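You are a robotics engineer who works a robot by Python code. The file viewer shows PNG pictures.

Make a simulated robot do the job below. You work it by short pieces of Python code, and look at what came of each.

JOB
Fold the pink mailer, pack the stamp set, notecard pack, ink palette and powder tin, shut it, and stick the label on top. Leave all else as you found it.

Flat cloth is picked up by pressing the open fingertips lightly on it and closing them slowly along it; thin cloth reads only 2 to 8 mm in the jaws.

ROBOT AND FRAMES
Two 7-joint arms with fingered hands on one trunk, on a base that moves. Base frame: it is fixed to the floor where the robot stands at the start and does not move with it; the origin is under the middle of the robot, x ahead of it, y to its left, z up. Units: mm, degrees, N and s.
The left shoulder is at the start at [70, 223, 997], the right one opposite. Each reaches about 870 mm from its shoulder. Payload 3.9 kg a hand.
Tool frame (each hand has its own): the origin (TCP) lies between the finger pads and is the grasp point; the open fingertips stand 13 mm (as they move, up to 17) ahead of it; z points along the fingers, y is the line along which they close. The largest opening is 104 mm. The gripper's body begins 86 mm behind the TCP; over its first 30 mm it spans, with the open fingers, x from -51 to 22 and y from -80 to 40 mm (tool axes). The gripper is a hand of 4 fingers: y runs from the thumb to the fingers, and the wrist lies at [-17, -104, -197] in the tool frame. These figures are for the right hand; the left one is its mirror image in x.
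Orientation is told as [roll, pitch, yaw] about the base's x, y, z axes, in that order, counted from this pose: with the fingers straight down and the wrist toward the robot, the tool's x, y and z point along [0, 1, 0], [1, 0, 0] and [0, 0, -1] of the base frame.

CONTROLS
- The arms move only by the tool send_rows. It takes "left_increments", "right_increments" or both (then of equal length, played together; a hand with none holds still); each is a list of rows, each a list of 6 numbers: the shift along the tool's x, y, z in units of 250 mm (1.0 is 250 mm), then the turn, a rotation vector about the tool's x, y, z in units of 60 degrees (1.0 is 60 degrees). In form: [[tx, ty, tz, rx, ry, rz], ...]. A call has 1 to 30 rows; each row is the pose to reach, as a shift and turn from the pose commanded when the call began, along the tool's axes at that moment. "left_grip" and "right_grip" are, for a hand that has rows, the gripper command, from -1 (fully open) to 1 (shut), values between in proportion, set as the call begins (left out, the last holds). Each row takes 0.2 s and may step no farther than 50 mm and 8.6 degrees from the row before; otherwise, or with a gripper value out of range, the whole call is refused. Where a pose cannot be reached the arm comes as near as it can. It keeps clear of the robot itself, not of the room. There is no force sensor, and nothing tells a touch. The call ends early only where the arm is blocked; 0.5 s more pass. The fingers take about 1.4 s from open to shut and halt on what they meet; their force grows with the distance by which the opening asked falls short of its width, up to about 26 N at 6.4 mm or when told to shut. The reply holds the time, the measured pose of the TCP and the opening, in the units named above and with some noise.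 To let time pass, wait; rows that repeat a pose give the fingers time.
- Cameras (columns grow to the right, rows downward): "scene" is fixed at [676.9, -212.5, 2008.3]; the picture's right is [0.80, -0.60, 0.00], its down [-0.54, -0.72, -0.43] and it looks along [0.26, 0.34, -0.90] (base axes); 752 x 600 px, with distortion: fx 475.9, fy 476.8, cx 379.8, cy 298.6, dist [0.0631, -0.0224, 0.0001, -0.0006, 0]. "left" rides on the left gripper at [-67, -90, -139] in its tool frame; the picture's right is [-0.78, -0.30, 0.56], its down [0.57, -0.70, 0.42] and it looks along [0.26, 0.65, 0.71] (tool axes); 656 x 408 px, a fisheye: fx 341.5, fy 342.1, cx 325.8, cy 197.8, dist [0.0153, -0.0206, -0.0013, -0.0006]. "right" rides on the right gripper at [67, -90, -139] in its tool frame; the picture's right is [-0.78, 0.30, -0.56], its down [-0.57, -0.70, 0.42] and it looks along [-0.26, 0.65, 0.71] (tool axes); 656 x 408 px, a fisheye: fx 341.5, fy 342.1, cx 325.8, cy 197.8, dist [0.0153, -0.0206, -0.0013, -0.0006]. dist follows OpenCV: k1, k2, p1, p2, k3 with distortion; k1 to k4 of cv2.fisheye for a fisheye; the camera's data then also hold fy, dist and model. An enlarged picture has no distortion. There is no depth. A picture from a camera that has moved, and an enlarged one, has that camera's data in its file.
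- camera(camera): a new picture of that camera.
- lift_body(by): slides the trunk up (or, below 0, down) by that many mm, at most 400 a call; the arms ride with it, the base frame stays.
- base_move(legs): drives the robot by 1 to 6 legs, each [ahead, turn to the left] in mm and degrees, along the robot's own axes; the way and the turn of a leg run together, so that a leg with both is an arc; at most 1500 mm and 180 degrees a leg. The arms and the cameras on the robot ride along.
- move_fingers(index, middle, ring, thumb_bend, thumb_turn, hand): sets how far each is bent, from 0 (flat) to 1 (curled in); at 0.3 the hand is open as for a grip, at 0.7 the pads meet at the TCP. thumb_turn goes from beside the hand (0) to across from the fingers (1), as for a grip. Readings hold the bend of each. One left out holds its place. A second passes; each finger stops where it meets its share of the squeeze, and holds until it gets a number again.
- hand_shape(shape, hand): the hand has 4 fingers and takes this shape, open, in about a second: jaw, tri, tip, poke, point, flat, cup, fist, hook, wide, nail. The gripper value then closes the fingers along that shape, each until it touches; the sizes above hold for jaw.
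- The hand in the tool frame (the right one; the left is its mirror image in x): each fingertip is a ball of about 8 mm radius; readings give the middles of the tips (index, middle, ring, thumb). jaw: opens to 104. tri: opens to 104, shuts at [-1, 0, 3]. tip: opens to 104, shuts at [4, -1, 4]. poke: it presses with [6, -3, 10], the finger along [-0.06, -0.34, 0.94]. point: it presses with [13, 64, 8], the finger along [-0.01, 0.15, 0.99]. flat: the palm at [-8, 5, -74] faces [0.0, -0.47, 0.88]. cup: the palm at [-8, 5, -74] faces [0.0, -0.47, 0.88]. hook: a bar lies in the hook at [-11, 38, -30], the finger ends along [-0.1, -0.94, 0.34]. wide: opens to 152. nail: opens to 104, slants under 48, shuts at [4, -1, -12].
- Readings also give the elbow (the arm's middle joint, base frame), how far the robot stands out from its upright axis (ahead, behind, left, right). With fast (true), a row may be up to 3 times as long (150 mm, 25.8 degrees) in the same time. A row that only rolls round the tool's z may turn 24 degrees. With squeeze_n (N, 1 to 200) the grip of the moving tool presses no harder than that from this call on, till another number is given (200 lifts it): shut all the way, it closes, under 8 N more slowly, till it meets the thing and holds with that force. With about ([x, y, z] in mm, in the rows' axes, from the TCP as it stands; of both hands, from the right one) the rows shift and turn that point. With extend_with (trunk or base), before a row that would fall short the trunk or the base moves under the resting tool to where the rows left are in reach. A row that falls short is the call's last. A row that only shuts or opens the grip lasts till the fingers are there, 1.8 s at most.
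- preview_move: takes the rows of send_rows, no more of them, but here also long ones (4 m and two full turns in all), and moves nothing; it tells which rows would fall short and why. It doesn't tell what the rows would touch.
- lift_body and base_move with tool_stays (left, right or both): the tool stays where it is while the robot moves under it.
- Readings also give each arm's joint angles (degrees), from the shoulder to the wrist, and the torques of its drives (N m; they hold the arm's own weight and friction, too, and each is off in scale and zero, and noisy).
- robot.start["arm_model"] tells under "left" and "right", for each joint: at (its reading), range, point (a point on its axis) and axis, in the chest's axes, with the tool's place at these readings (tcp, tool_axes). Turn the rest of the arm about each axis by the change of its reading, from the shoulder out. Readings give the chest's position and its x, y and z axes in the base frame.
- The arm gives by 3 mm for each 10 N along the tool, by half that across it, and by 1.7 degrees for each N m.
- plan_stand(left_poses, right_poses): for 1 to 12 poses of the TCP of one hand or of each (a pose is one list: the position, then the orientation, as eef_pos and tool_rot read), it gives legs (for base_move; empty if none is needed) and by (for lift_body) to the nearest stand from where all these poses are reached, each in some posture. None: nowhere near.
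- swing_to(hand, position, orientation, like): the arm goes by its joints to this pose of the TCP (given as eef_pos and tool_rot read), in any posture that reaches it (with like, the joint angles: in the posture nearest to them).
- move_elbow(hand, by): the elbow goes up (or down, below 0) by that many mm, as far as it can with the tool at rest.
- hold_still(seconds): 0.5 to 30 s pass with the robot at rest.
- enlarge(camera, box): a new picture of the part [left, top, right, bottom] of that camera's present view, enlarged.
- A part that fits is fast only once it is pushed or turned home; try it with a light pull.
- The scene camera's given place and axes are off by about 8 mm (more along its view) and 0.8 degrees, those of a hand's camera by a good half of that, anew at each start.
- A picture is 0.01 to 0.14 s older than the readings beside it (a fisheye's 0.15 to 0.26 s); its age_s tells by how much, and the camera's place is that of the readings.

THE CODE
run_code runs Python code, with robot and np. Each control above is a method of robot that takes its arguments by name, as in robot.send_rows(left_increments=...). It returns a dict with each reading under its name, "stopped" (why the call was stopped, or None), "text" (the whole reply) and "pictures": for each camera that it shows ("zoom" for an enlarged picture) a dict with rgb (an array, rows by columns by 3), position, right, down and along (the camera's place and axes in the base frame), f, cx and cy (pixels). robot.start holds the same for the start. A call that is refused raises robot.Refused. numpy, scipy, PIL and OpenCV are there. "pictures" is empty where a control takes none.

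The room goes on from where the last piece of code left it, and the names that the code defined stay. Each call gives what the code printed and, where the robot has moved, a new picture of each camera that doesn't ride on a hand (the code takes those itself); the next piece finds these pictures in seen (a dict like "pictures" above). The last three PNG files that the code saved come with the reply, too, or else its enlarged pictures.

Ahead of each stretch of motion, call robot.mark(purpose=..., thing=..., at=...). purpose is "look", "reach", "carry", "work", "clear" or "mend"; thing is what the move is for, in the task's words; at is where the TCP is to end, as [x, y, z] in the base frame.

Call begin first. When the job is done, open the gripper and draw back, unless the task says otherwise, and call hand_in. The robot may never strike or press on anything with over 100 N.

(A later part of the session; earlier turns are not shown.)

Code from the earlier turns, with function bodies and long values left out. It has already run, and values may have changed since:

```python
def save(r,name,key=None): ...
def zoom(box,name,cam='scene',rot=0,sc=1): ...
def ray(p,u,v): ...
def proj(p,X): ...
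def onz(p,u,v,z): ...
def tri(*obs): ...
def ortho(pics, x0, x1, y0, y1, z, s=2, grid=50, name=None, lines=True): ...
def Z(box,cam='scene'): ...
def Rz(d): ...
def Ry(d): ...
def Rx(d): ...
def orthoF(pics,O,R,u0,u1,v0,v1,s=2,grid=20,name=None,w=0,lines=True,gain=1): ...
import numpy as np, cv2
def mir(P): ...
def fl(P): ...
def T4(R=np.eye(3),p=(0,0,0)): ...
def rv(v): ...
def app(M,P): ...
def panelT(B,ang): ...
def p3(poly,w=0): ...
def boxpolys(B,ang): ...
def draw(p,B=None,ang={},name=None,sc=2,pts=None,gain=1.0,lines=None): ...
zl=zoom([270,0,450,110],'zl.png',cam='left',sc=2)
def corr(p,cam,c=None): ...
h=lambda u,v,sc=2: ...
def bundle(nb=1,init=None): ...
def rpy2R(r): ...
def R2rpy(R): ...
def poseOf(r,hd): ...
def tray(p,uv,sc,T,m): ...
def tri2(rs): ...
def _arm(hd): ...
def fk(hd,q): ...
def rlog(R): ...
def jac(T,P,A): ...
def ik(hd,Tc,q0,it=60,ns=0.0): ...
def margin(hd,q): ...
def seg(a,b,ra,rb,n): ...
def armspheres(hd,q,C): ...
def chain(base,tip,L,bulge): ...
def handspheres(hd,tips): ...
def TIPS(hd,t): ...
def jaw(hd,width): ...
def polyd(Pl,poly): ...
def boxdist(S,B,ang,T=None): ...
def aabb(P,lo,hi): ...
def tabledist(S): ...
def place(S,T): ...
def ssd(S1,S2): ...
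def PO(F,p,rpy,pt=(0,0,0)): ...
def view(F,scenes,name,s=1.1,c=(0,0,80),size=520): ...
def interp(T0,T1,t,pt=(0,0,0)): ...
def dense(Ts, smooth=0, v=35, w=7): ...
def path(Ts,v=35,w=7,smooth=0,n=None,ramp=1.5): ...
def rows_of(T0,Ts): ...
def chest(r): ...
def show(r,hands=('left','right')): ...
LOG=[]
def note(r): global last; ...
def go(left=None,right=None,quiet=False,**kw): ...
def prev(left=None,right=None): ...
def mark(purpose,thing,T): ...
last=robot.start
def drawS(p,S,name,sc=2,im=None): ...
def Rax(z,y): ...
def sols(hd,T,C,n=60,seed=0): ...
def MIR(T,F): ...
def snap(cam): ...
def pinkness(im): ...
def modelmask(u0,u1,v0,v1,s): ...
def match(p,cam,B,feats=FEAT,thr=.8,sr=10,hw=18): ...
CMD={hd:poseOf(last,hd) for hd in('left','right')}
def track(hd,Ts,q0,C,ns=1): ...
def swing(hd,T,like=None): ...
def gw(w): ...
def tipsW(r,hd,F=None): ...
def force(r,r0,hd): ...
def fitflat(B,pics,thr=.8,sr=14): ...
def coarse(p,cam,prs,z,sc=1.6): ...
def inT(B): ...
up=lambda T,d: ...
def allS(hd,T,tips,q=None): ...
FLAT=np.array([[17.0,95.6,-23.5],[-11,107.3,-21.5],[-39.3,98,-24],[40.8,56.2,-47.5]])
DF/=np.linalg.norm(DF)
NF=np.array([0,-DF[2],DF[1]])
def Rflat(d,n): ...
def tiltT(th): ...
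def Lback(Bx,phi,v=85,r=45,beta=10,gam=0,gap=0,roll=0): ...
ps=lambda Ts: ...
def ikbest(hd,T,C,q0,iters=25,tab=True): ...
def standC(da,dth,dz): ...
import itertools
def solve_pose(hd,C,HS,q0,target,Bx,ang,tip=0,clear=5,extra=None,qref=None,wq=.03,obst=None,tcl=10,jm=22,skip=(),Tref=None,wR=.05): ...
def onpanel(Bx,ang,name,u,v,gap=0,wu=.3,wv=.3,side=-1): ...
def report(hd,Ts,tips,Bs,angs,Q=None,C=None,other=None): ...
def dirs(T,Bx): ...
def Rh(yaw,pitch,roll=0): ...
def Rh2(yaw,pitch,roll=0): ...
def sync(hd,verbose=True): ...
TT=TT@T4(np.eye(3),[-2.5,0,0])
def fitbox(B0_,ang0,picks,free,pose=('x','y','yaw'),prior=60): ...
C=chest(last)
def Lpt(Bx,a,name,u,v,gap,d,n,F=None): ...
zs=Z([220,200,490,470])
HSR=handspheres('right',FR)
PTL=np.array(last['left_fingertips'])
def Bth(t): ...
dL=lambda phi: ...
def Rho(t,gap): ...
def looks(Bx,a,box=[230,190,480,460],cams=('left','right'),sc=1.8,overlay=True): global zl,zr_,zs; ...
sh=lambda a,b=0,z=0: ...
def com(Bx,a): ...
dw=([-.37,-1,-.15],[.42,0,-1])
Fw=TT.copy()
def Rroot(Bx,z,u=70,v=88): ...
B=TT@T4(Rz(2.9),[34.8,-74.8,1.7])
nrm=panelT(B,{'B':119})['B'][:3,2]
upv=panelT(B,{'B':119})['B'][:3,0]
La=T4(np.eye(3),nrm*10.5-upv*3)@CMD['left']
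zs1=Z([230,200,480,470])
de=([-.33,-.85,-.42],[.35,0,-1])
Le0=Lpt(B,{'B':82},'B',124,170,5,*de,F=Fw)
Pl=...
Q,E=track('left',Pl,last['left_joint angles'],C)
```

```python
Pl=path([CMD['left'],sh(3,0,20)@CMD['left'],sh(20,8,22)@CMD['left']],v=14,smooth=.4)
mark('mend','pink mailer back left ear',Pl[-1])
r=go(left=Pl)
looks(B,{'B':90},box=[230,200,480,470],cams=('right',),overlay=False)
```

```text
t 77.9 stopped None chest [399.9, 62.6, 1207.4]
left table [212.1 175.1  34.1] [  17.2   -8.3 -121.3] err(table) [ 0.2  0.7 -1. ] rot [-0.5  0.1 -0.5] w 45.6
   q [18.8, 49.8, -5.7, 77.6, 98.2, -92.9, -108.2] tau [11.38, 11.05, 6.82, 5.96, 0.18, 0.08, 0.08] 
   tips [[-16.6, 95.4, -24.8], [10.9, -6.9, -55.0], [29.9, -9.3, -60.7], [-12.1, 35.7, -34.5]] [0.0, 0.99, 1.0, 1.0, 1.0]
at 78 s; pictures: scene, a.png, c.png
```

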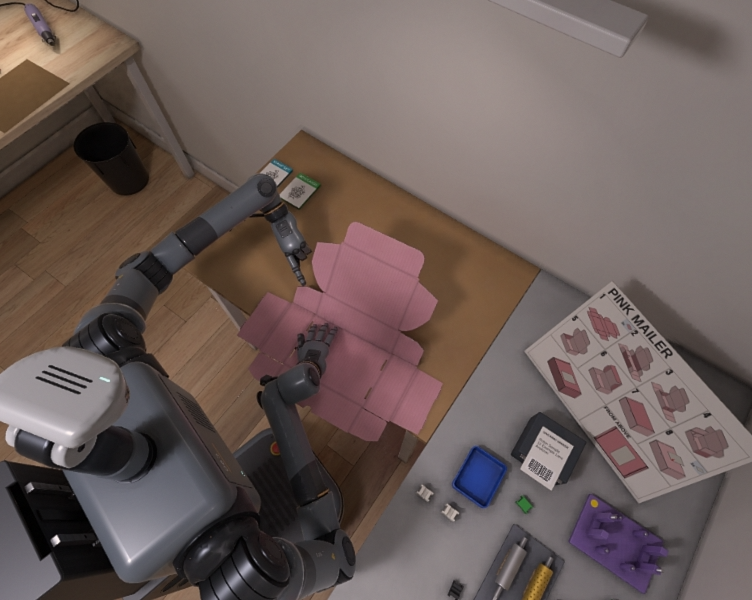

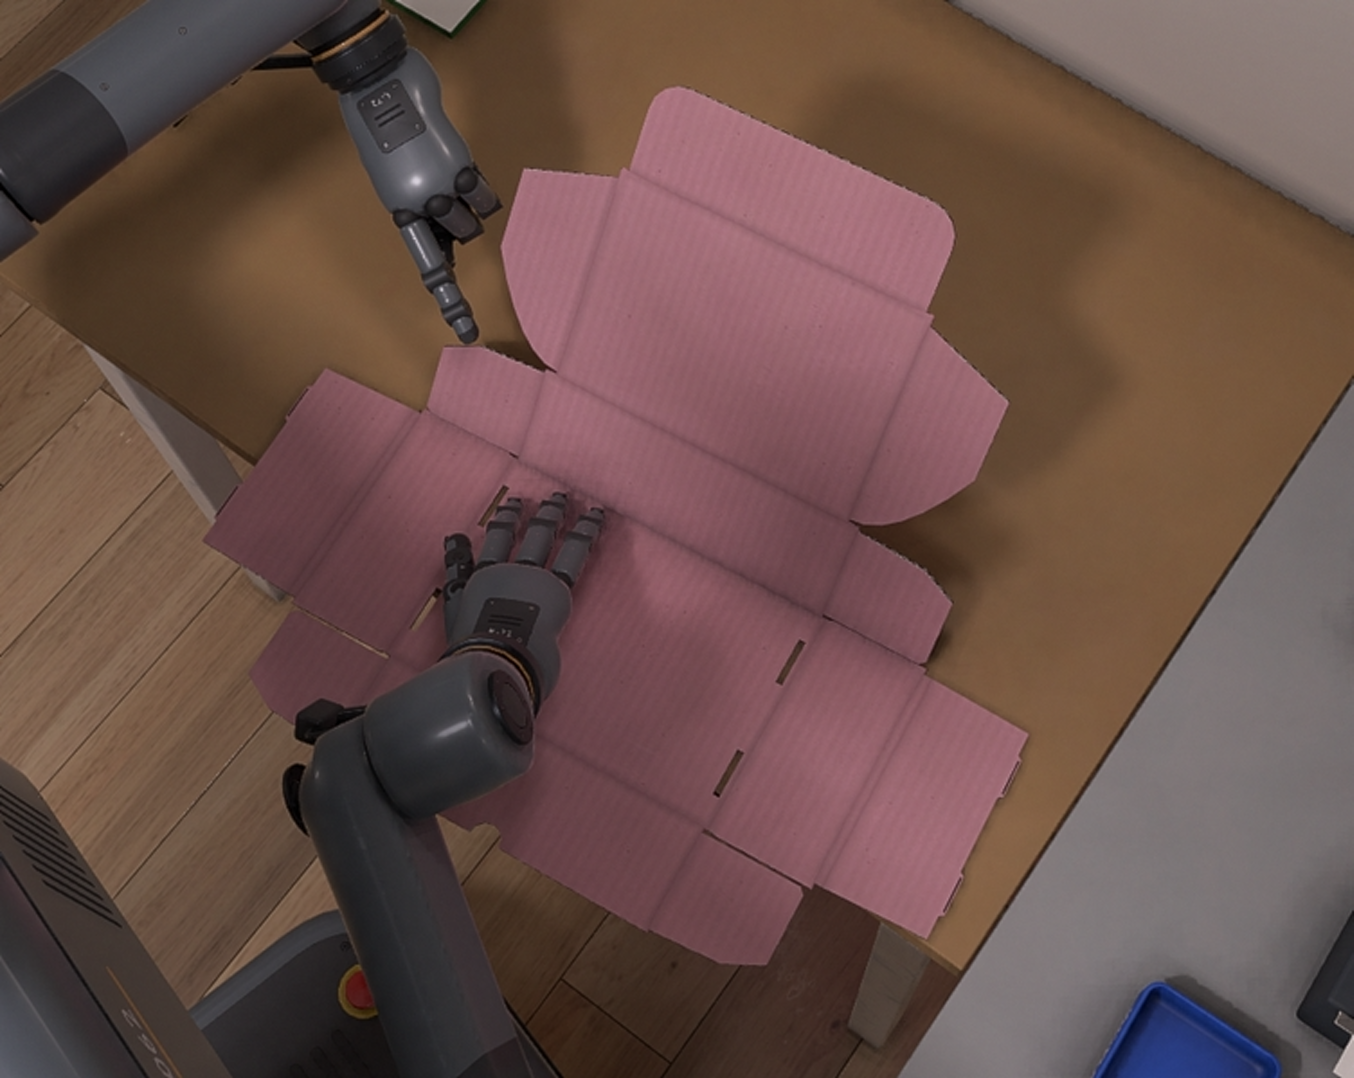

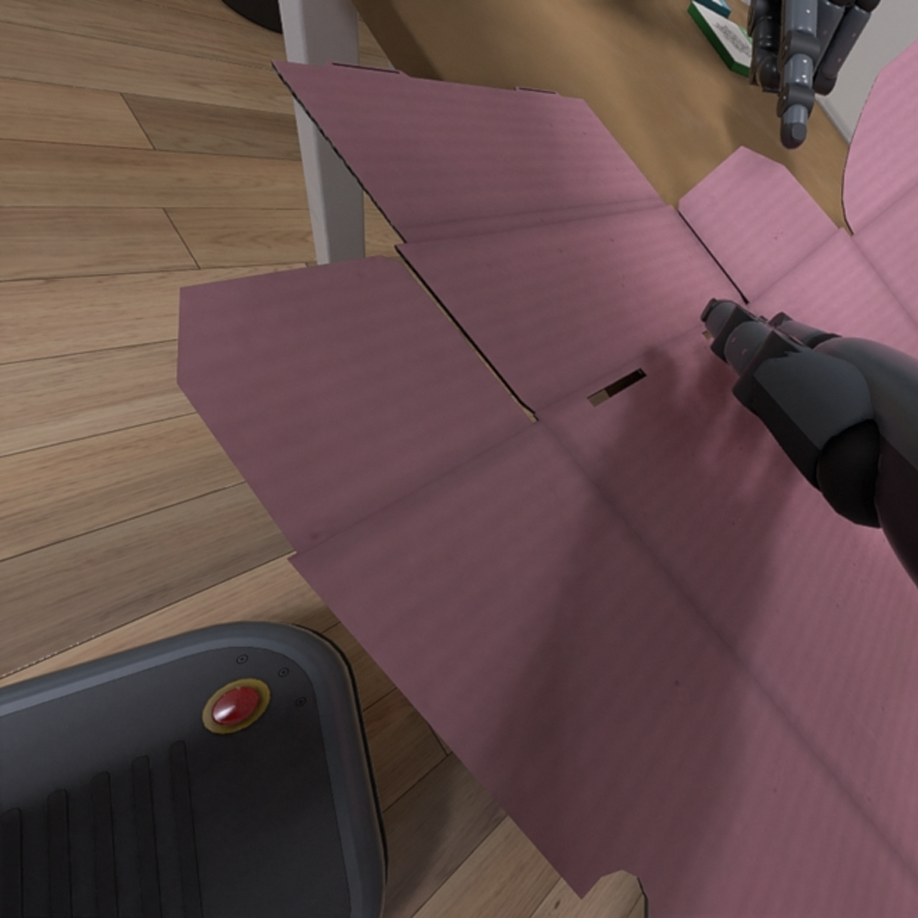

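```python
Bx,ang=fitbox(B,{'B':45},[(zs,'scene',1.8,[((326,368),'iL',(73,270.5)),((203,541),'iL',(-73,270.5)),((1028,734),'iR',(73,-270.5)),((923,936),'iR',(-73,-270.5)),((443,348),'eBL',(133.3,191.5)),((952,602),'eBR',(133.3,-191.5)),((523,169),'fL',(276,172.7)),((1008,404),'fR',(276,-172.7)),((623,169),'lid',(304.7,109.7)),((934,315),'lid',(304.7,-109.7)),((791,662),'base',(41.6,-113.9)),((729,773),'base',(-41.6,-113.9))]),
(zr_,'right',1.4,[((273,62),'iL',(-73,270.5)),((584,99),'iL',(73,270.5)),((177,381),'eFL',(-146,166.5)),((180,288),'eFL',(-133.3,191.5)),((617,387),'base',(-41.6,113.9)),((583,897),'F',(-151,11)),((742,146),'eBL',(133.3,191.5))])],['B','lid','eBL','fL'],pose=('x','y','yaw'))
B=Bx;print(inT(B),tipsW(last,'right',B))
import pickle
```

```text
mm [1.  0.6 0.6 2.9 1.6 0.6 0.4 2.1 1.2 0.8 0.5 0.8]
  mm [1.4 2.1 0.5 1.9 1.4 0.4 1.1]
{'x': (8.2, 0.3), 'y': (-4.2, 0.4), 'yaw': (4.4, 0.1), 'B': (48.5, 3.3), 'lid': (-0.7, 4.9), 'eBL': (1.5, 2.9), 'fL': (2.6, 3.6)}
(array([ 43.2, -78.6,   1.7]), array([0. , 0. , 7.3])) [[ 44.7  95.6  12.2]
 [ 63.1  72.7   6.8]
 [ 64.9  44.8  13. ]
 [ -0.2 107.4  35.3]]
at 78 s; pictures: none, as the robot has not moved
```

```python
C=chest(last)
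for pit,u in ((-12,20),(-18,18)):
    Rlow=PO(B,[u,50,8],Rh2(18,pit,0),FLAT[1]);q,e=ik('right',np.linalg.inv(C)@Rlow,last['right_joint angles']);SR=allS('right',Rlow,FLAT,q)
    print(pit,q,app(np.linalg.inv(B)@Rlow,FLAT)[:,2]);report('right',[Rlow],FLAT,B,{'B':48},[q],C)
    for a in (140,150,160,165):
        for l in range(0,-70,-2):
            D=boxdist(SR,B,{'B':a,'lid':l})
            if min(D['lid'].min(),D['fL'].min(),D['fR'].min())>0: break
        print(a,'lid',l,'B',D['B'].min().round(),'T',D['T'].min().round())
HS=handspheres('left',PTL);q=np.array(last['left_joint angles']);WP=[];Tp=poseOf(last,'left')
for a,l,r_,v in ((48,0,60,60),(70,0,58,40),(95,0,56,30),(120,0,55,25),(140,0,54,25),(160,-22,52,25)):
    q,Tp,c,rp=solve_pose('left',C,HS,q,onpanel(B,{'B':a,'lid':l},'B',78.5+r_,v,gap=2),B,{'B':a,'lid':l},qref=q,clear=6,tcl=12,obst=SR[50:],Tref=Tp,wR=.1);WP.append(Tp)
    print(a,q.round(0),rp,np.array([TT[:3,:3].T@Tp[:3,:3]@v for v in (DF,NF)]).ravel()*100)
```

```text
-12 [ -0.9  27.3 -68.3 115.4 -21.5 -49.1  42.3] [ 7.5  8.   8.5 22.8]
0 base:-0#0 F:20#30 sL:36#3 | table 1#0 jm 29 [ -1.  27. -68. 115. -21. -49.  42.] 
140 lid 0 B 21.0 T 25.0
150 lid 0 B 8.0 T -20.0
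160 lid -68 B -3.0 T 134.0
165 lid -68 B -7.0 T 121.0
-18 [ -5.2  27.1 -66.4 111.2 -31.1 -38.5  47. ] [ 6.3  8.   7.5 16.9]
0 base:-2#0 F:10#29 sL:33#3 | table -0#0 jm 33 [ -5.  27. -66. 111. -31. -38.  47.] 
140 lid 0 B 23.0 T 53.0
150 lid 0 B 12.0 T 3.0
160 lid -28 B 0.0 T 59.0
165 lid -68 B -5.0 T 131.0
48 [  28.   38.  -14.   70.   94.  -88. -107.] {'err': 0.0, 'box': ('lid', 4.0), 'tab': 24.2, 'jm': 27, 'ob': 286} [-36.5 -86.5 -34.5  41.5  18.1 -89.2]
70 [  26.   38.  -14.   76.   94.  -87. -103.] {'err': 0.0, 'box': ('lid', 14.8), 'tab': 36.4, 'jm': 28, 'ob': 284} [-38.5 -86.1 -33.1  40.9  16.3 -89.8]
95 [  23.   38.  -14.   82.   94.  -87. -100.] {'err': 0.0, 'box': ('B', 23.9), 'tab': 41.2, 'jm': 28, 'ob': 258} [-40.5 -85.7 -31.9  40.2  14.7 -90.4]
120 [ 20.  38. -15.  87.  94. -86. -98.] {'err': 0.0, 'box': ('B', 27.8), 'tab': 36.7, 'jm': 29, 'ob': 234} [-42.  -85.3 -31.1  39.6  13.6 -90.8]
140 [ 17.  38. -15.  89.  94. -85. -98.] {'err': 0.0, 'box': ('B', 25.8), 'tab': 26.3, 'jm': 30, 'ob': 221} [-42.8 -85.  -30.7  39.2  13.1 -91.1]
160 [ 16.  37. -16.  90.  93. -84. -99.] {'err': 0.0, 'box': ('B', 12.8), 'tab': 12.0, 'jm': 31, 'ob': 216} [-43.1 -84.6 -31.6  39.5  13.8 -90.8]
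at 78 s; pictures: none, as the robot has not moved
```

```python
dd=([-.40,-.86,-.30],[.40,.12,-.9])
LB=lambda a,r_,v,gap=3,Bx=None:Lpt(B if Bx is None else Bx,{'B':a},'B',78.5+r_,v,gap,*dd,F=Fw)
Pl1=path([CMD['left'],sh(0,40,5)@CMD['left'],LB(48,75,212,14),LB(48,62,170,10),LB(48,58,60,7)],v=26,w=6,smooth=.5)
Rlow=PO(B,[18,52,0],Rh2(18,-17,1),FLAT[1])
Pr1=path([CMD['right'],sh(-8,0,16)@CMD['right'],up(Rlow,20),Rlow],n=len(Pl1),smooth=.7)
Q,E=track('left',Pl1,last['left_joint angles'],C);report('left',Pl1,PTL,B,ang,Q,C)
Q,E=track('right',Pr1,last['right_joint angles'],C);report('right',Pr1[-3:],FLAT,B,ang,Q[-3:],C)
prev(left=Pl1,right=Pr1)
```

```text
0 eBL:10#0 fL:29#0 B:55#0 | table 59#0 jm 22 [  19.   51.   -6.   77.   98.  -93. -109.] 
1 eBL:24#0 fL:46#0 sL:76#0 | table 62#0 jm 20 [  19.   52.   -5.   75.   99.  -95. -111.] 
2 eBL:25#0 fL:55#0 sL:73#0 | table 44#30 jm 17 [  25.   50.   -7.   63.  100.  -98. -119.] 
3 eBL:25#0 fL:59#0 sL:68#0 | table 25#30 jm 14 [  32.   46.  -10.   48.   99. -101. -126.] 
4 eBL:15#0 fL:46#0 sL:60#0 | table 19#30 jm 16 [  31.   45.  -10.   52.   99.  -99. -124.] 
5 eBL:12#0 fL:33#0 B:40#0 | table 17#30 jm 18 [  29.   44.  -11.   56.   99.  -97. -121.] 
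6 eBL:10#0 B:19#0 fL:21#10 | table 16#30 jm 20 [  29.   42.  -12.   58.   99.  -95. -119.] 
7 B:9#0 eBL:9#0 fL:13#10 | table 16#30 jm 22 [  30.   41.  -13.   60.   98.  -93. -117.] 
8 B:8#0 lid:10#9 fL:11#9 | table 16#30 jm 23 [  30.   39.  -14.   61.   97.  -92. -115.] 
9 B:8#0 lid:10#9 fL:13#7 | table 16#30 jm 25 [  31.   37.  -15.   62.   97.  -90. -113.] 
10 B:8#0 lid:9#9 fL:14#6 | table 16#30 jm 25 [  32.   37.  -15.   62.   96.  -90. -112.] 
0 base:5#0 F:20#29 sL:36#3 | table 7#0 jm 30 [ -4.  27. -67. 114. -26. -43.  45.] 
1 base:-5#0 F:9#29 sL:31#3 | table -3#0 jm 33 [ -5.  27. -67. 111. -29. -39.  46.] 
2 base:-9#2 F:5#29 sL:29#3 | table -7#0 jm 34 [ -5.  27. -66. 110. -29. -39.  47.] 
every row is in reach
at 78 s; pictures: scene
```

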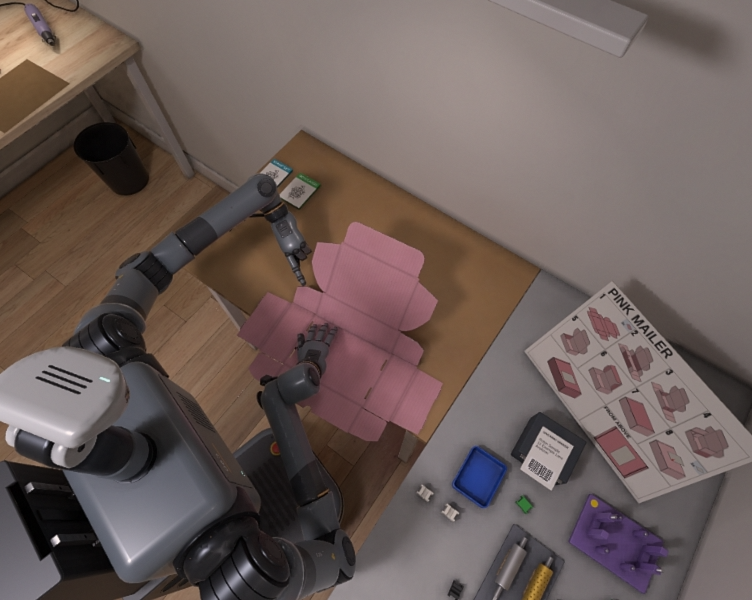

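```python
Rlow=PO(B,[20,55,-1],Rh2(18,-15,1),FLAT[1])
Pr1=path([CMD['right'],sh(-8,0,16)@CMD['right'],up(Rlow,20),Rlow],n=len(Pl1),smooth=.7)
mark('mend','pink mailer back wall',Pl1[-1])
r=go(left=Pl1,right=Pr1)
Pl2=path([Pl1[-1]]+[LB(a,57-(a-48)*.04,max(38,60-(a-48)*.8),2) for a in np.linspace(52,140,12)],v=11,smooth=.3)
mark('work','pink mailer back wall',Pl2[-1])
r=go(left=Pl2);show(r,['right'])
looks(B,{'B':140},box=[220,220,480,480],cams=('left',))
```

```text
t 81.3 stopped None chest [400.0, 62.3, 1207.1]
left table [232.5  54.7  -9. ] [  18.1  -15.4 -124.8] err(table) [-0.3 -0.7 -0.7] rot [-0.4  0.2 -0.7] w 45.5
   q [31.4, 36.2, -14.0, 61.6, 95.6, -89.9, -112.2] tau [14.73, 9.18, 5.71, 6.36, 0.38, -0.01, 0.14] 
   tips [[-16.6, 95.4, -24.8], [10.9, -6.9, -55.0], [29.9, -9.3, -60.7], [-12.1, 35.7, -34.5]] [0.0, 0.99, 1.0, 1.0, 1.0]
right table [-35.4 -54.  -42.6] [  0.5 -16.7  25.6] err(table) [ 2.3 -1.2  5. ] rot [-1.7 -0.4 -0.5] w 0.0
   q [-3.3, 26.9, -67.5, 111.7, -28.1, -40.9, 46.1] tau [0.51, 2.67, 0.75, 2.5, 0.68, -0.82, -0.03] 
   tips [[17.1, 96.9, -23.6], [-11.2, 106.3, -21.3], [-38.4, 96.9, -24.2], [42.3, 56.4, -46.8]] [0.0, 0.0, 0.0, 0.33, 0.0]
t 84.0 stopped None chest [400.2, 62.7, 1207.1]
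left table [153.7  22.5   2.4] [  18.   -15.6 -124.8] err(table) [ 1.9 -0.3  0.7] rot [-0.5  0.1 -0.8] w 48.6
   q [15.0, 38.4, -12.6, 90.1, 94.8, -84.3, -99.5] tau [11.13, 6.3, 4.65, 6.79, 0.59, -0.46, -0.06] 
   tips [[-16.4, 100.4, -28.4], [10.9, -6.9, -55.0], [29.9, -9.3, -60.7], [-12.1, 35.7, -34.5]] [0.0, 0.99, 1.0, 1.0, 1.0]
t 84.0 stopped None chest [400.2, 62.7, 1207.1]
right table [-35.2 -53.2 -41.6] [  0.4 -17.   25.6] err(table) [ 2.5 -0.5  6. ] rot [-2.  -0.5 -0.5] w 95.9
   q [-3.4, 26.9, -67.4, 111.8, -28.4, -40.8, 46.2] tau [-0.11, 3.11, 0.25, 1.54, 0.92, -0.92, 0.01] 
   tips [[15.9, 95.1, -24.1], [-10.3, 105.3, -19.6], [-38.3, 96.6, -23.2], [42.3, 56.4, -46.8]] [0.0, 0.0, 0.01, 0.33, 0.0]
at 84 s; pictures: scene, a.png, b.png
```

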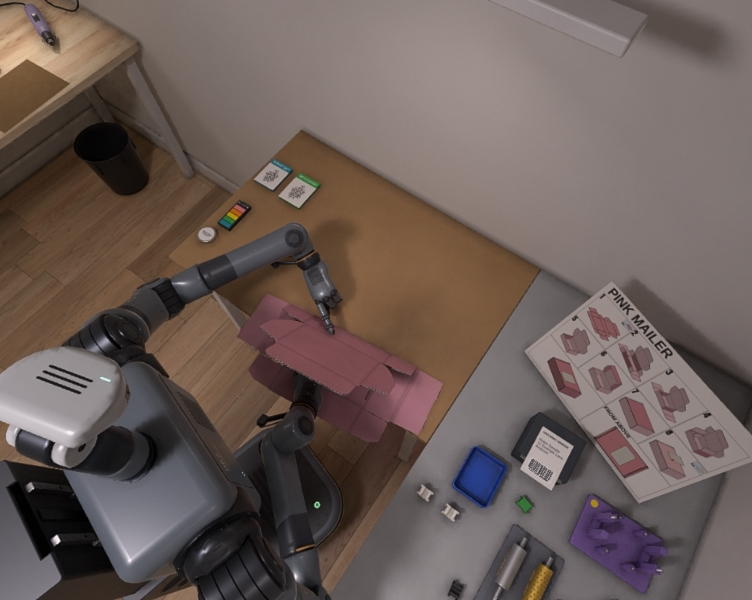

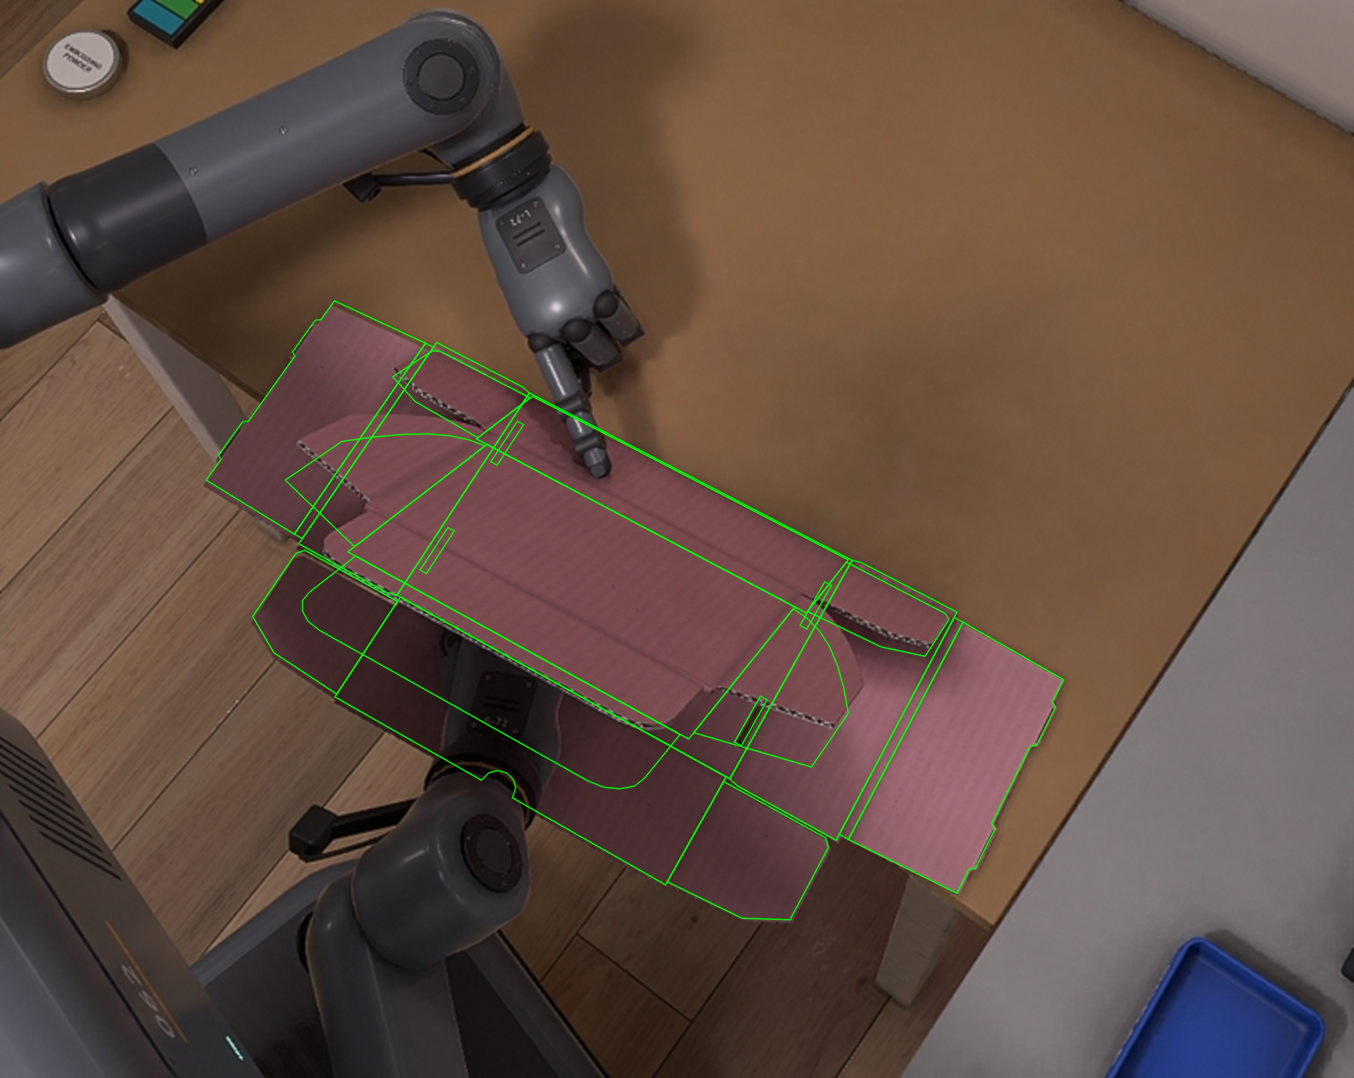

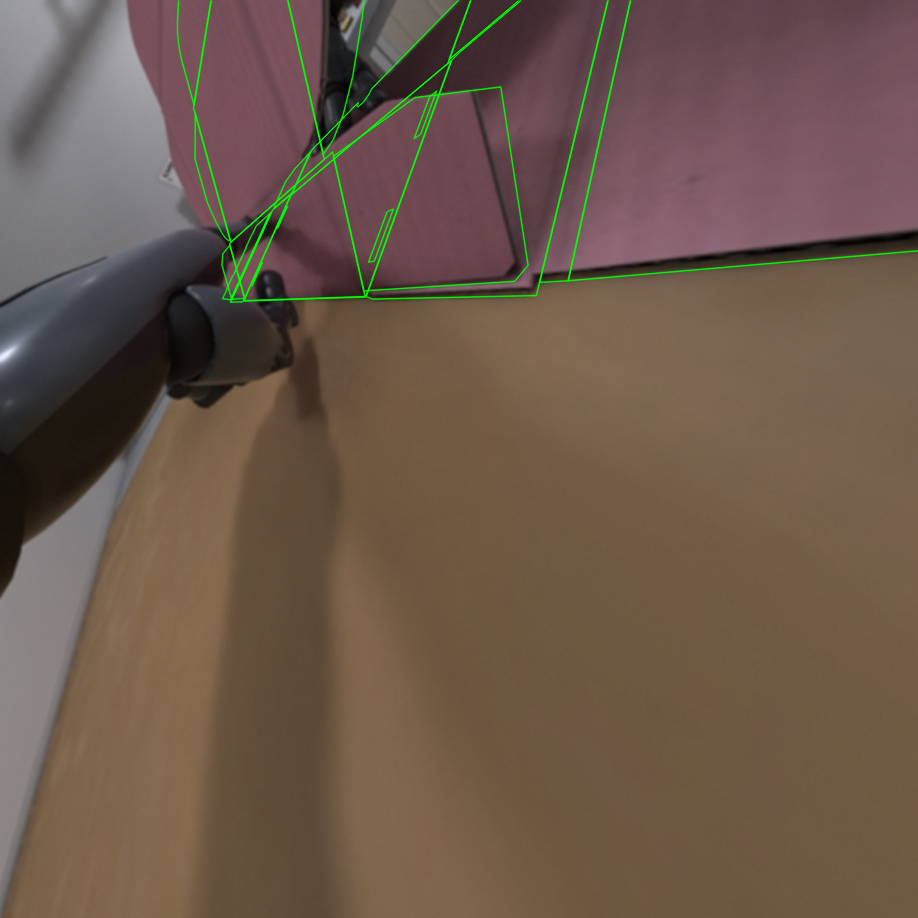

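```python
d2=([-.45,-.72,-.52],[.45,.3,-.8])
def LB2(a,r_,v,gap,s): 
    return Lpt(B,{'B':a},'B',78.5+r_,v,gap,(1-s)*np.array(dd[0])+s*np.array(d2[0]),(1-s)*np.array(dd[1])+s*np.array(d2[1]),F=Fw)
Pl=path([CMD['left'],LB2(148,52,38,-2,.5),LB2(155,51,38,-5,.8),LB2(160,50,38,-8,1)],n=6)
Q,E=track('left',Pl,last['left_joint angles'],C);report('left',Pl,np.array(last['left_fingertips']),B,[{'B':a} for a in (133,140,146,152,157,160)],Q,C)
r=go(left=Pl+[Pl[-1]]*3);show(r,['right'])
looks(B,{'B':160,'lid':-15},box=[220,220,480,480],cams=('left','right'))
```

```text
0 B:-6#0 lid:4#0 base:29#31 | table 26#30 jm 31 [ 15.  39. -13.  91.  94. -84. -99.] 
1 B:-3#0 lid:6#0 base:28#31 | table 26#14 jm 30 [ 16.  40. -15.  93.  91. -85. -97.] 
2 B:-2#0 lid:7#0 base:27#31 | table 25#14 jm 30 [ 16.  40. -17.  94.  89. -85. -96.] 
3 B:-3#0 lid:8#0 base:23#0 | table 22#14 jm 30 [ 17.  41. -19.  95.  87. -85. -94.] 
4 B:-6#0 lid:8#0 base:16#0 | table 17#14 jm 29 [ 18.  41. -21.  96.  85. -86. -92.] 
5 B:-5#0 lid:8#0 base:13#0 | table 15#0 jm 29 [ 19.  41. -22.  96.  84. -86. -92.] 
t 86.3 stopped None chest [398.7, 63.0, 1207.8]
left table [149.   21.7   3.7] [  11.1   -6.1 -128.6] err(table) [ 3.2 -1.4  8.4] rot [-4.1 -0.2 -1.6] w 50.0
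   q [19.7, 40.3, -19.5, 92.9, 87.9, -87.7, -92.6] tau [4.85, 3.66, -1.15, 4.43, -0.73, -1.32, -0.54] 
   tips [[-16.8, 101.4, -31.8], [10.9, -6.9, -55.0], [29.9, -9.3, -60.7], [-12.1, 35.7, -34.5]] [0.0, 0.99, 1.0, 1.0, 1.0]
t 86.3 stopped None chest [398.7, 63.0, 1207.8]
right table [-35.5 -52.9 -41.3] [  0.3 -17.1  25.7] err(table) [ 2.2 -0.2  6.3] rot [-2.1 -0.6 -0.6] w 0.0
   q [-3.6, 26.9, -67.3, 111.6, -28.8, -40.4, 46.3] tau [0.92, 2.76, 0.44, 1.92, 0.83, -0.86, 0.03] 
   tips [[16.6, 96.0, -24.9], [-10.3, 105.3, -19.6], [-39.2, 96.8, -23.8], [42.3, 56.4, -46.8]] [0.0, 0.0, 0.0, 0.33, 0.0]
at 86 s; pictures: scene, a.png, b.png, c.png
```

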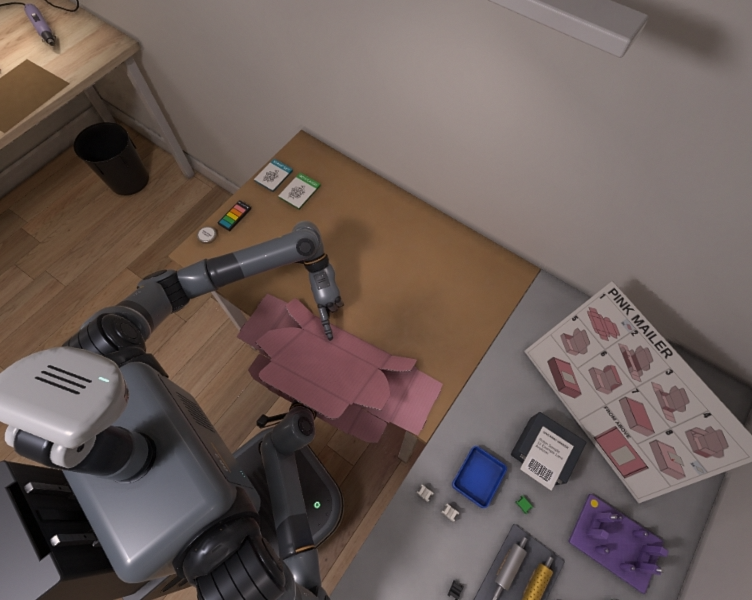

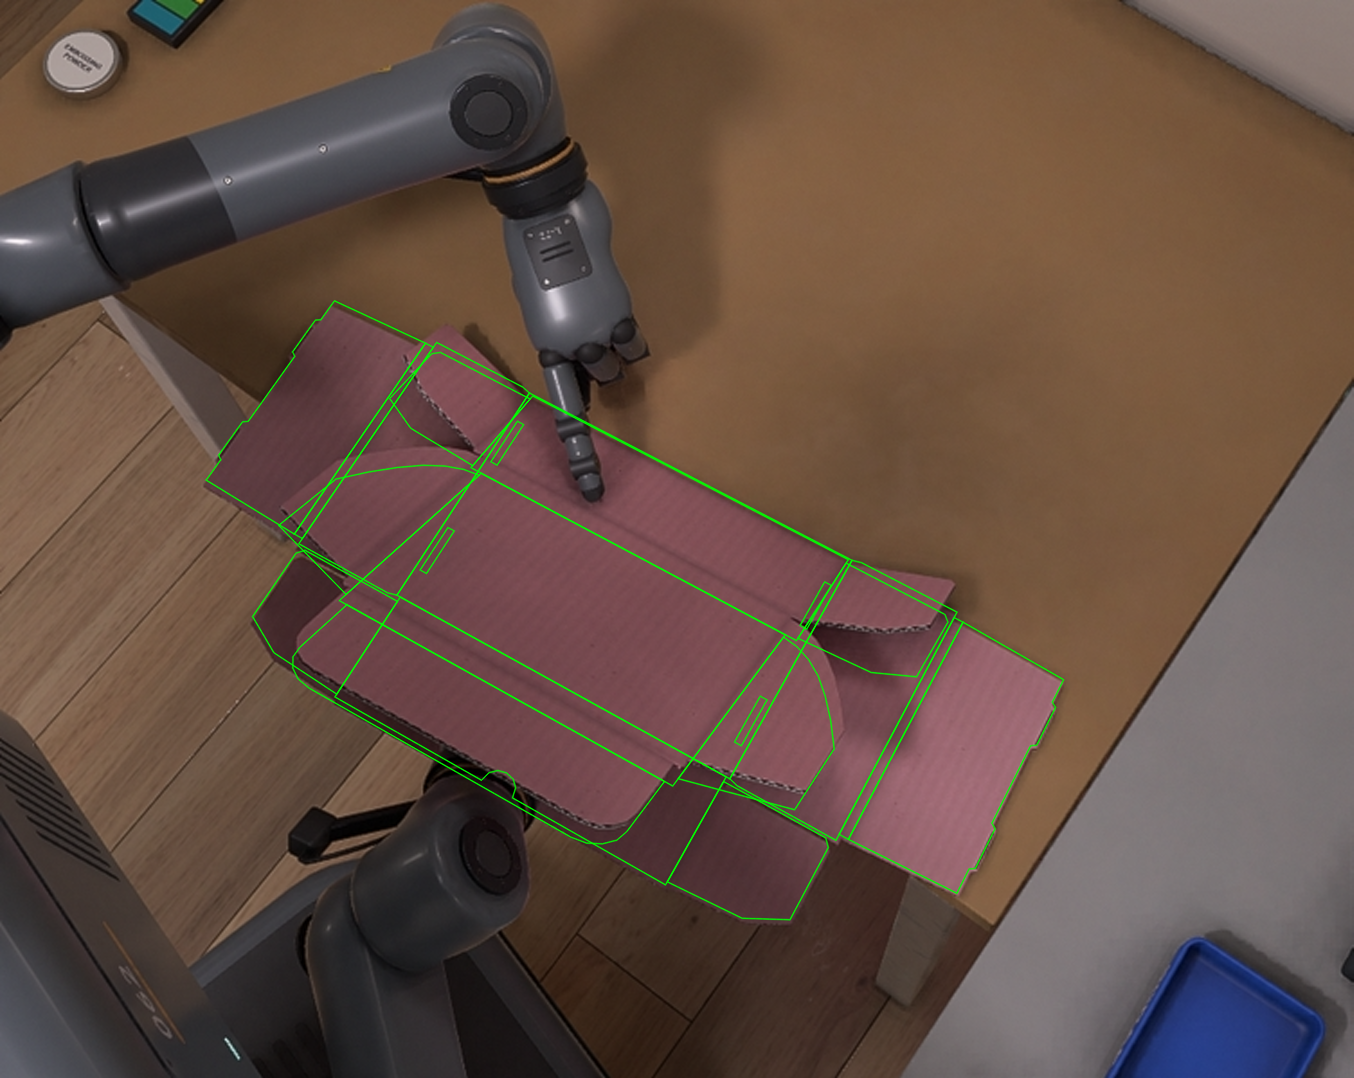

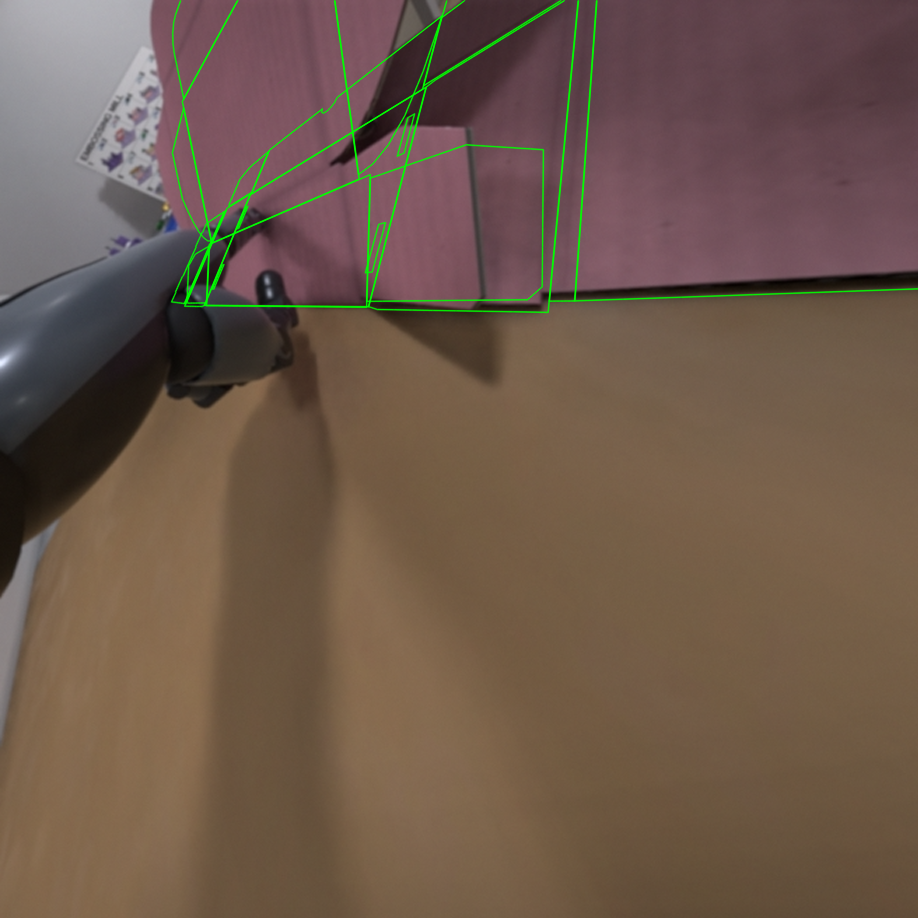

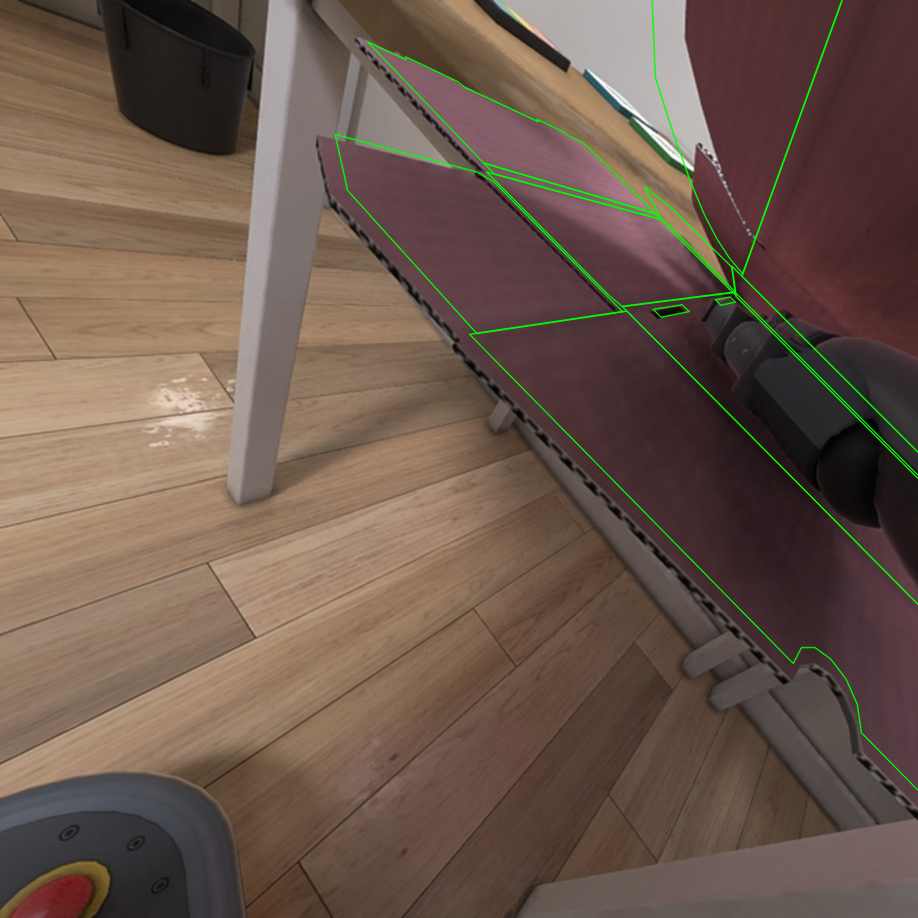

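```python
Bx,ang=fitbox(B,{'B':145,'eBL':-20,'eBR':-20},[(zs,'scene',1.8,[((334,302),'iL',(73,270.5)),((1062,681),'iR',(73,-270.5)),((404,354),'eBL',(133.3,191.5)),((934,627),'eBR',(133.3,-191.5)),((447,325),'eBL',(81.7,187.5)),((283,511),'fL',(276,172.7)),((807,792),'fR',(276,-172.7)),((679,767),'lid',(304.7,-109.7)),((794,620),'B',(151,-117.5))]),
(zl,'left',1.4,[((466,128),'eBL',(133.3,191.5))])],['B','lid','eBL','eBR'],pose=('x','y','yaw'))
print(tipsW(last,'left',panelT(Bx,ang)['B'])[0],force(last,LOG[-3],'left'))
Pl=path([CMD['left'],LB2(150,52,38,-2,.6),LB2(140,53,38,1,.2)]+[LB(a,54,38,3) for a in (125,110,95,80,68)]+[LB(56,56,42,6),LB(50,58,50,9)],v=14,smooth=.3)
mark('clear','pink mailer back wall',Pl[-1])
r=go(left=Pl)
looks(B,{'B':60},box=[230,200,480,470],cams=('left',))
```

```text
mm [1.9 1.9 1.2 1.8 4.2 2.3 1.5 1.4 6.5]
  mm [2.3]
{'x': (-1.4, 1.1), 'y': (-1.5, 0.7), 'yaw': (0.3, 0.2), 'B': (144.2, 1.7), 'lid': (1.5, 2.3), 'eBL': (-22.7, 1.5), 'eBR': (-20.7, 1.8)}
[139.4  35.6  -7.9] [ 4.1  1.6 19.8]
t 88.7 stopped None chest [398.9, 63.3, 1207.6]
left table [233.1  46.4  -7.5] [  18.1  -15.3 -125.4] err(table) [-1.3  0.8  0.3] rot [-0.4  0.  -0.1] w 45.3
   q [32.0, 35.3, -14.1, 61.5, 94.8, -90.0, -111.8] tau [15.41, 8.1, 4.57, 6.84, 0.33, 0.05, 0.17] 
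   tips [[-16.6, 94.4, -24.2], [10.9, -6.9, -55.0], [29.9, -9.3, -60.7], [-12.1, 35.7, -34.5]] [0.0, 0.99, 1.0, 1.0, 1.0]
at 89 s; pictures: scene, a.png, b.png
```

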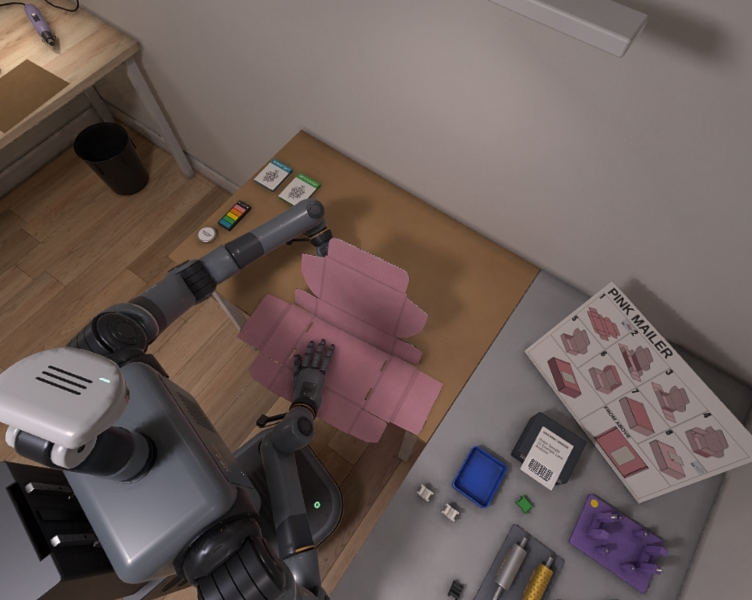

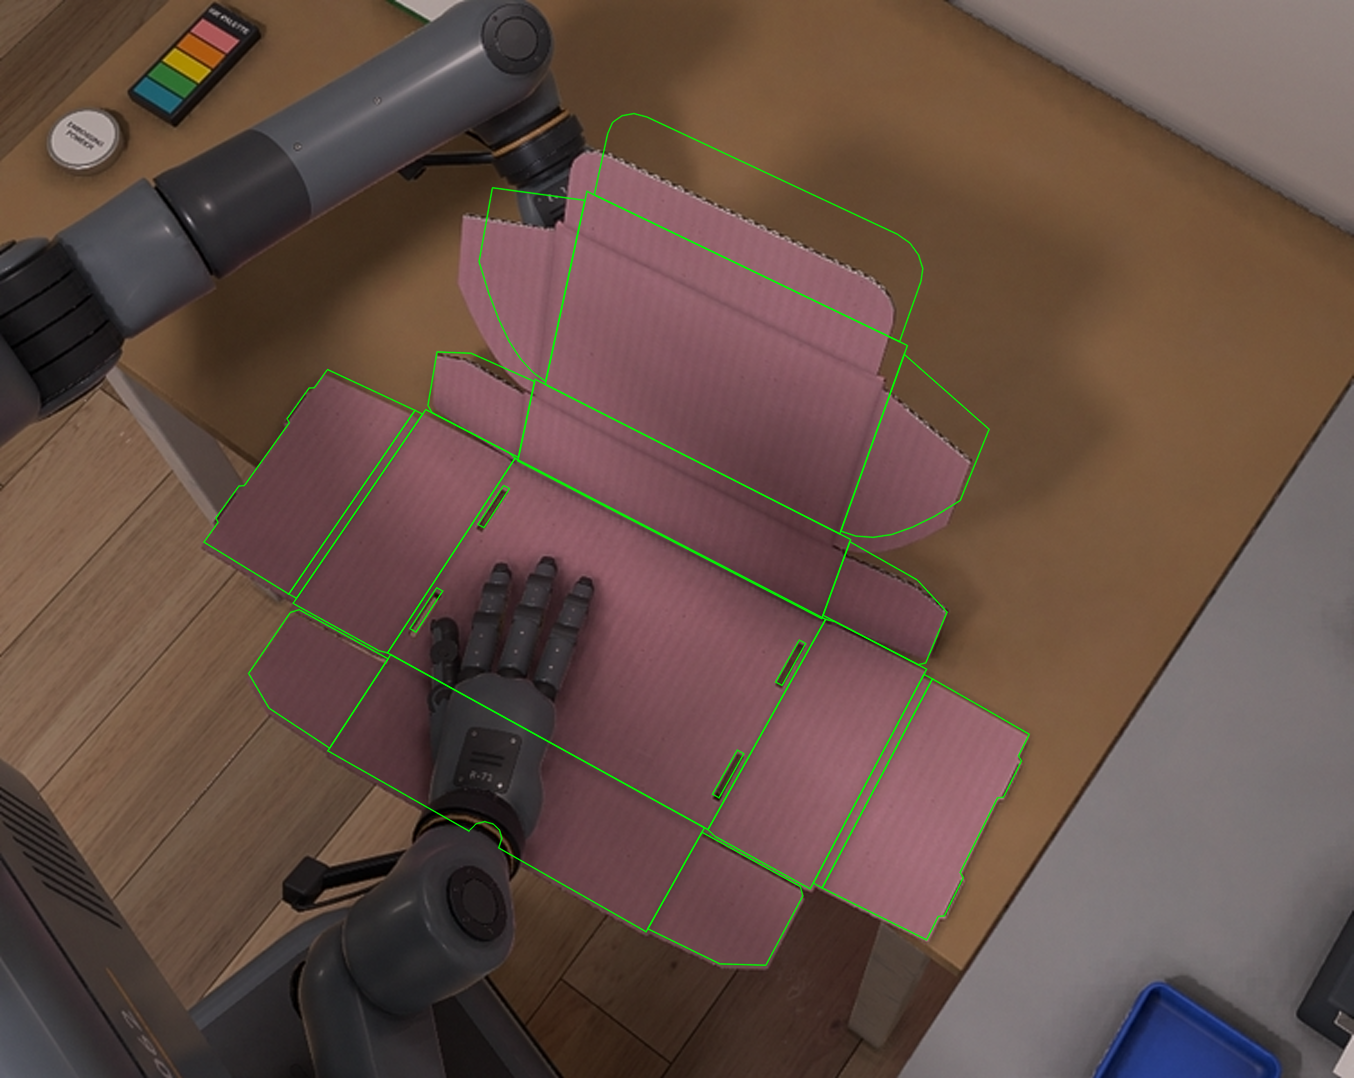

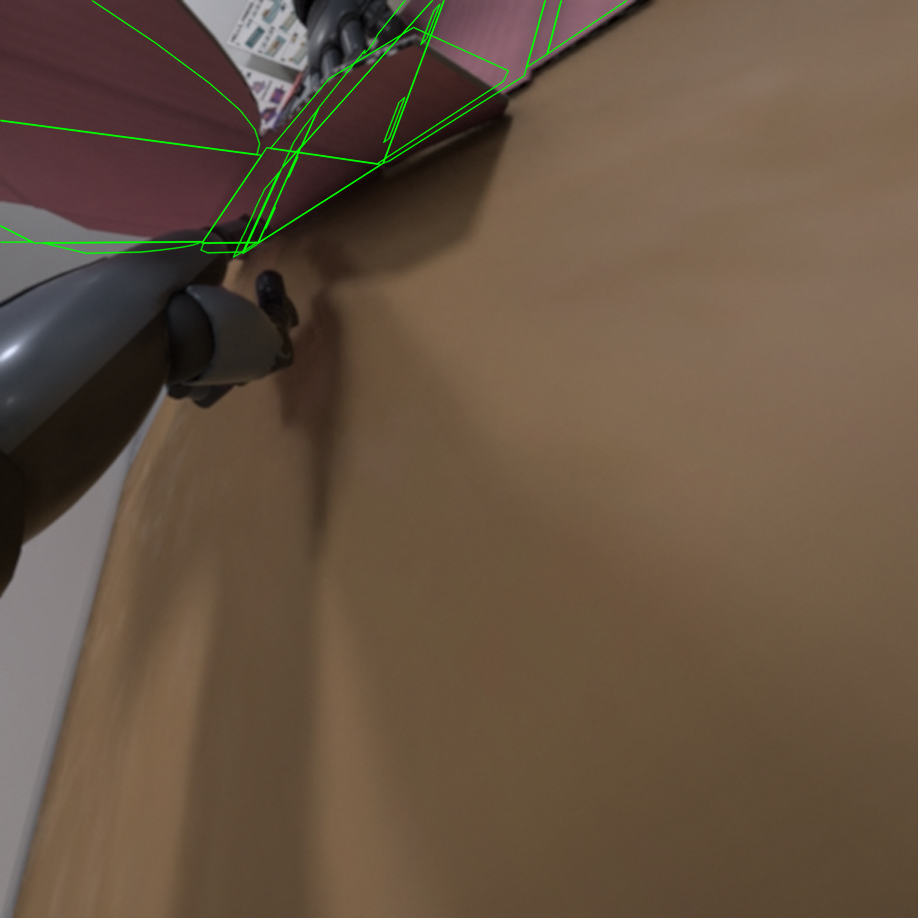

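```python
Bx,ang=fitbox(B,{'B':68},[(zs,'scene',1.8,[((326,370),'iL',(73,270.5)),((203,543),'iL',(-73,270.5)),((1028,735),'iR',(73,-270.5)),((437,354),'eBL',(133.3,191.5)),((946,612),'eBR',(133.3,-191.5)),((463,216),'fL',(276,172.7)),((970,462),'fR',(276,-172.7)),((557,224),'lid',(304.7,109.7)),((884,379),'lid',(304.7,-109.7)),((832,546),'B',(151,-117.5)),((530,392),'B',(151,117.5))]),
(zl,'left',1.4,[((418,37),'eBL',(133.3,191.5))])],['B','lid','eBL','eBR'],pose=('x','y','yaw'))
B=Bx;A0=dict(ang);print(inT(B))
for u,yaw,pitch in itertools.product((15,25,35),(85,100),(0,15)):
    T=PO(B,[u,-5,8],Rh2(yaw,pitch,-3),FLAT[1]);q,s=ikbest('right',T,C,[26,49,-52,114,72,-58,-43],iters=6);S=np.vstack([place(HSR,T),armspheres('right',q,C)[3:]])
    o=[]
    for a,ns in (({'B':80},('B','lid','fR','eBR','T')),({'F':110},('F','eFR')),({'F':130},('F','eFR')),({'F':145,'eFR':-20},('F','eFR'))):
        D=boxdist(S,B,a);o.append(round(min(D[n].min() for n in ns)))
    print(u,yaw,pitch,o,round(s),q.round(0),app(np.linalg.inv(B)@T,FLAT)[:3,2])
```

```text
mm [1.2 1.2 0.7 1.9 0.4 1.7 0.8 1.9 1.5 8.2 3.4]
  mm [2.7]
{'x': (-1.7, 0.9), 'y': (-0.6, 0.7), 'yaw': (0.1, 0.2), 'B': (66.2, 2.0), 'lid': (4.4, 2.9), 'eBL': (-6.9, 1.6), 'eBR': (-5.6, 2.1)}
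(array([ 41.6, -79.4,   1.7]), array([0. , 0. , 7.4]))
15 85 0 [29, 14, -9, -9] 42 [ 29.  35. -46. 102.  74. -71. -58.] [ 8.5  8.  12. ]
15 85 15 [30, 8, -8, -5] 35 [ 38.  37. -55. 109.  65. -77. -42.] [11.5  8.  14.3]
15 100 0 [16, 27, 8, -9] 45 [ 48.  37. -61.  89.  94. -69. -75.] [ 8.5  8.  12. ]
15 100 15 [28, 21, -2, 0] 44 [ 56.  40. -70. 100.  83. -69. -57.] [11.5  8.  14.3]
25 85 0 [19, 24, -1, -9] 44 [ 34.  37. -50. 100.  78. -68. -58.] [ 8.5  8.  12. ]
25 85 15 [20, 18, -6, 1] 38 [ 39.  36. -55. 106.  65. -77. -43.] [11.5  8.  14.3]
25 100 0 [6, 37, 16, -2] 45 [ 49.  35. -61.  86.  94. -70. -76.] [ 8.5  8.  12. ]
25 100 15 [18, 31, 7, -6] 45 [ 57.  38. -70.  97.  83. -69. -58.] [11.5  8.  14.3]
35 85 0 [9, 33, 9, -8] 45 [ 38.  39. -55.  98.  82. -64. -58.] [ 8.5  8.  12. ]
35 85 15 [10, 28, 3, -5] 40 [ 44.  38. -59. 104.  69. -73. -42.] [11.5  8.  14.3]
35 100 0 [-4, 46, 24, 6] 45 [ 53.  35. -65.  83.  99. -67. -77.] [ 8.5  8.  12. ]
35 100 15 [8, 40, 15, 0] 45 [ 58.  37. -70.  94.  84. -69. -60.] [11.5  8.  14.3]
at 89 s; pictures: none, as the robot has not moved
```

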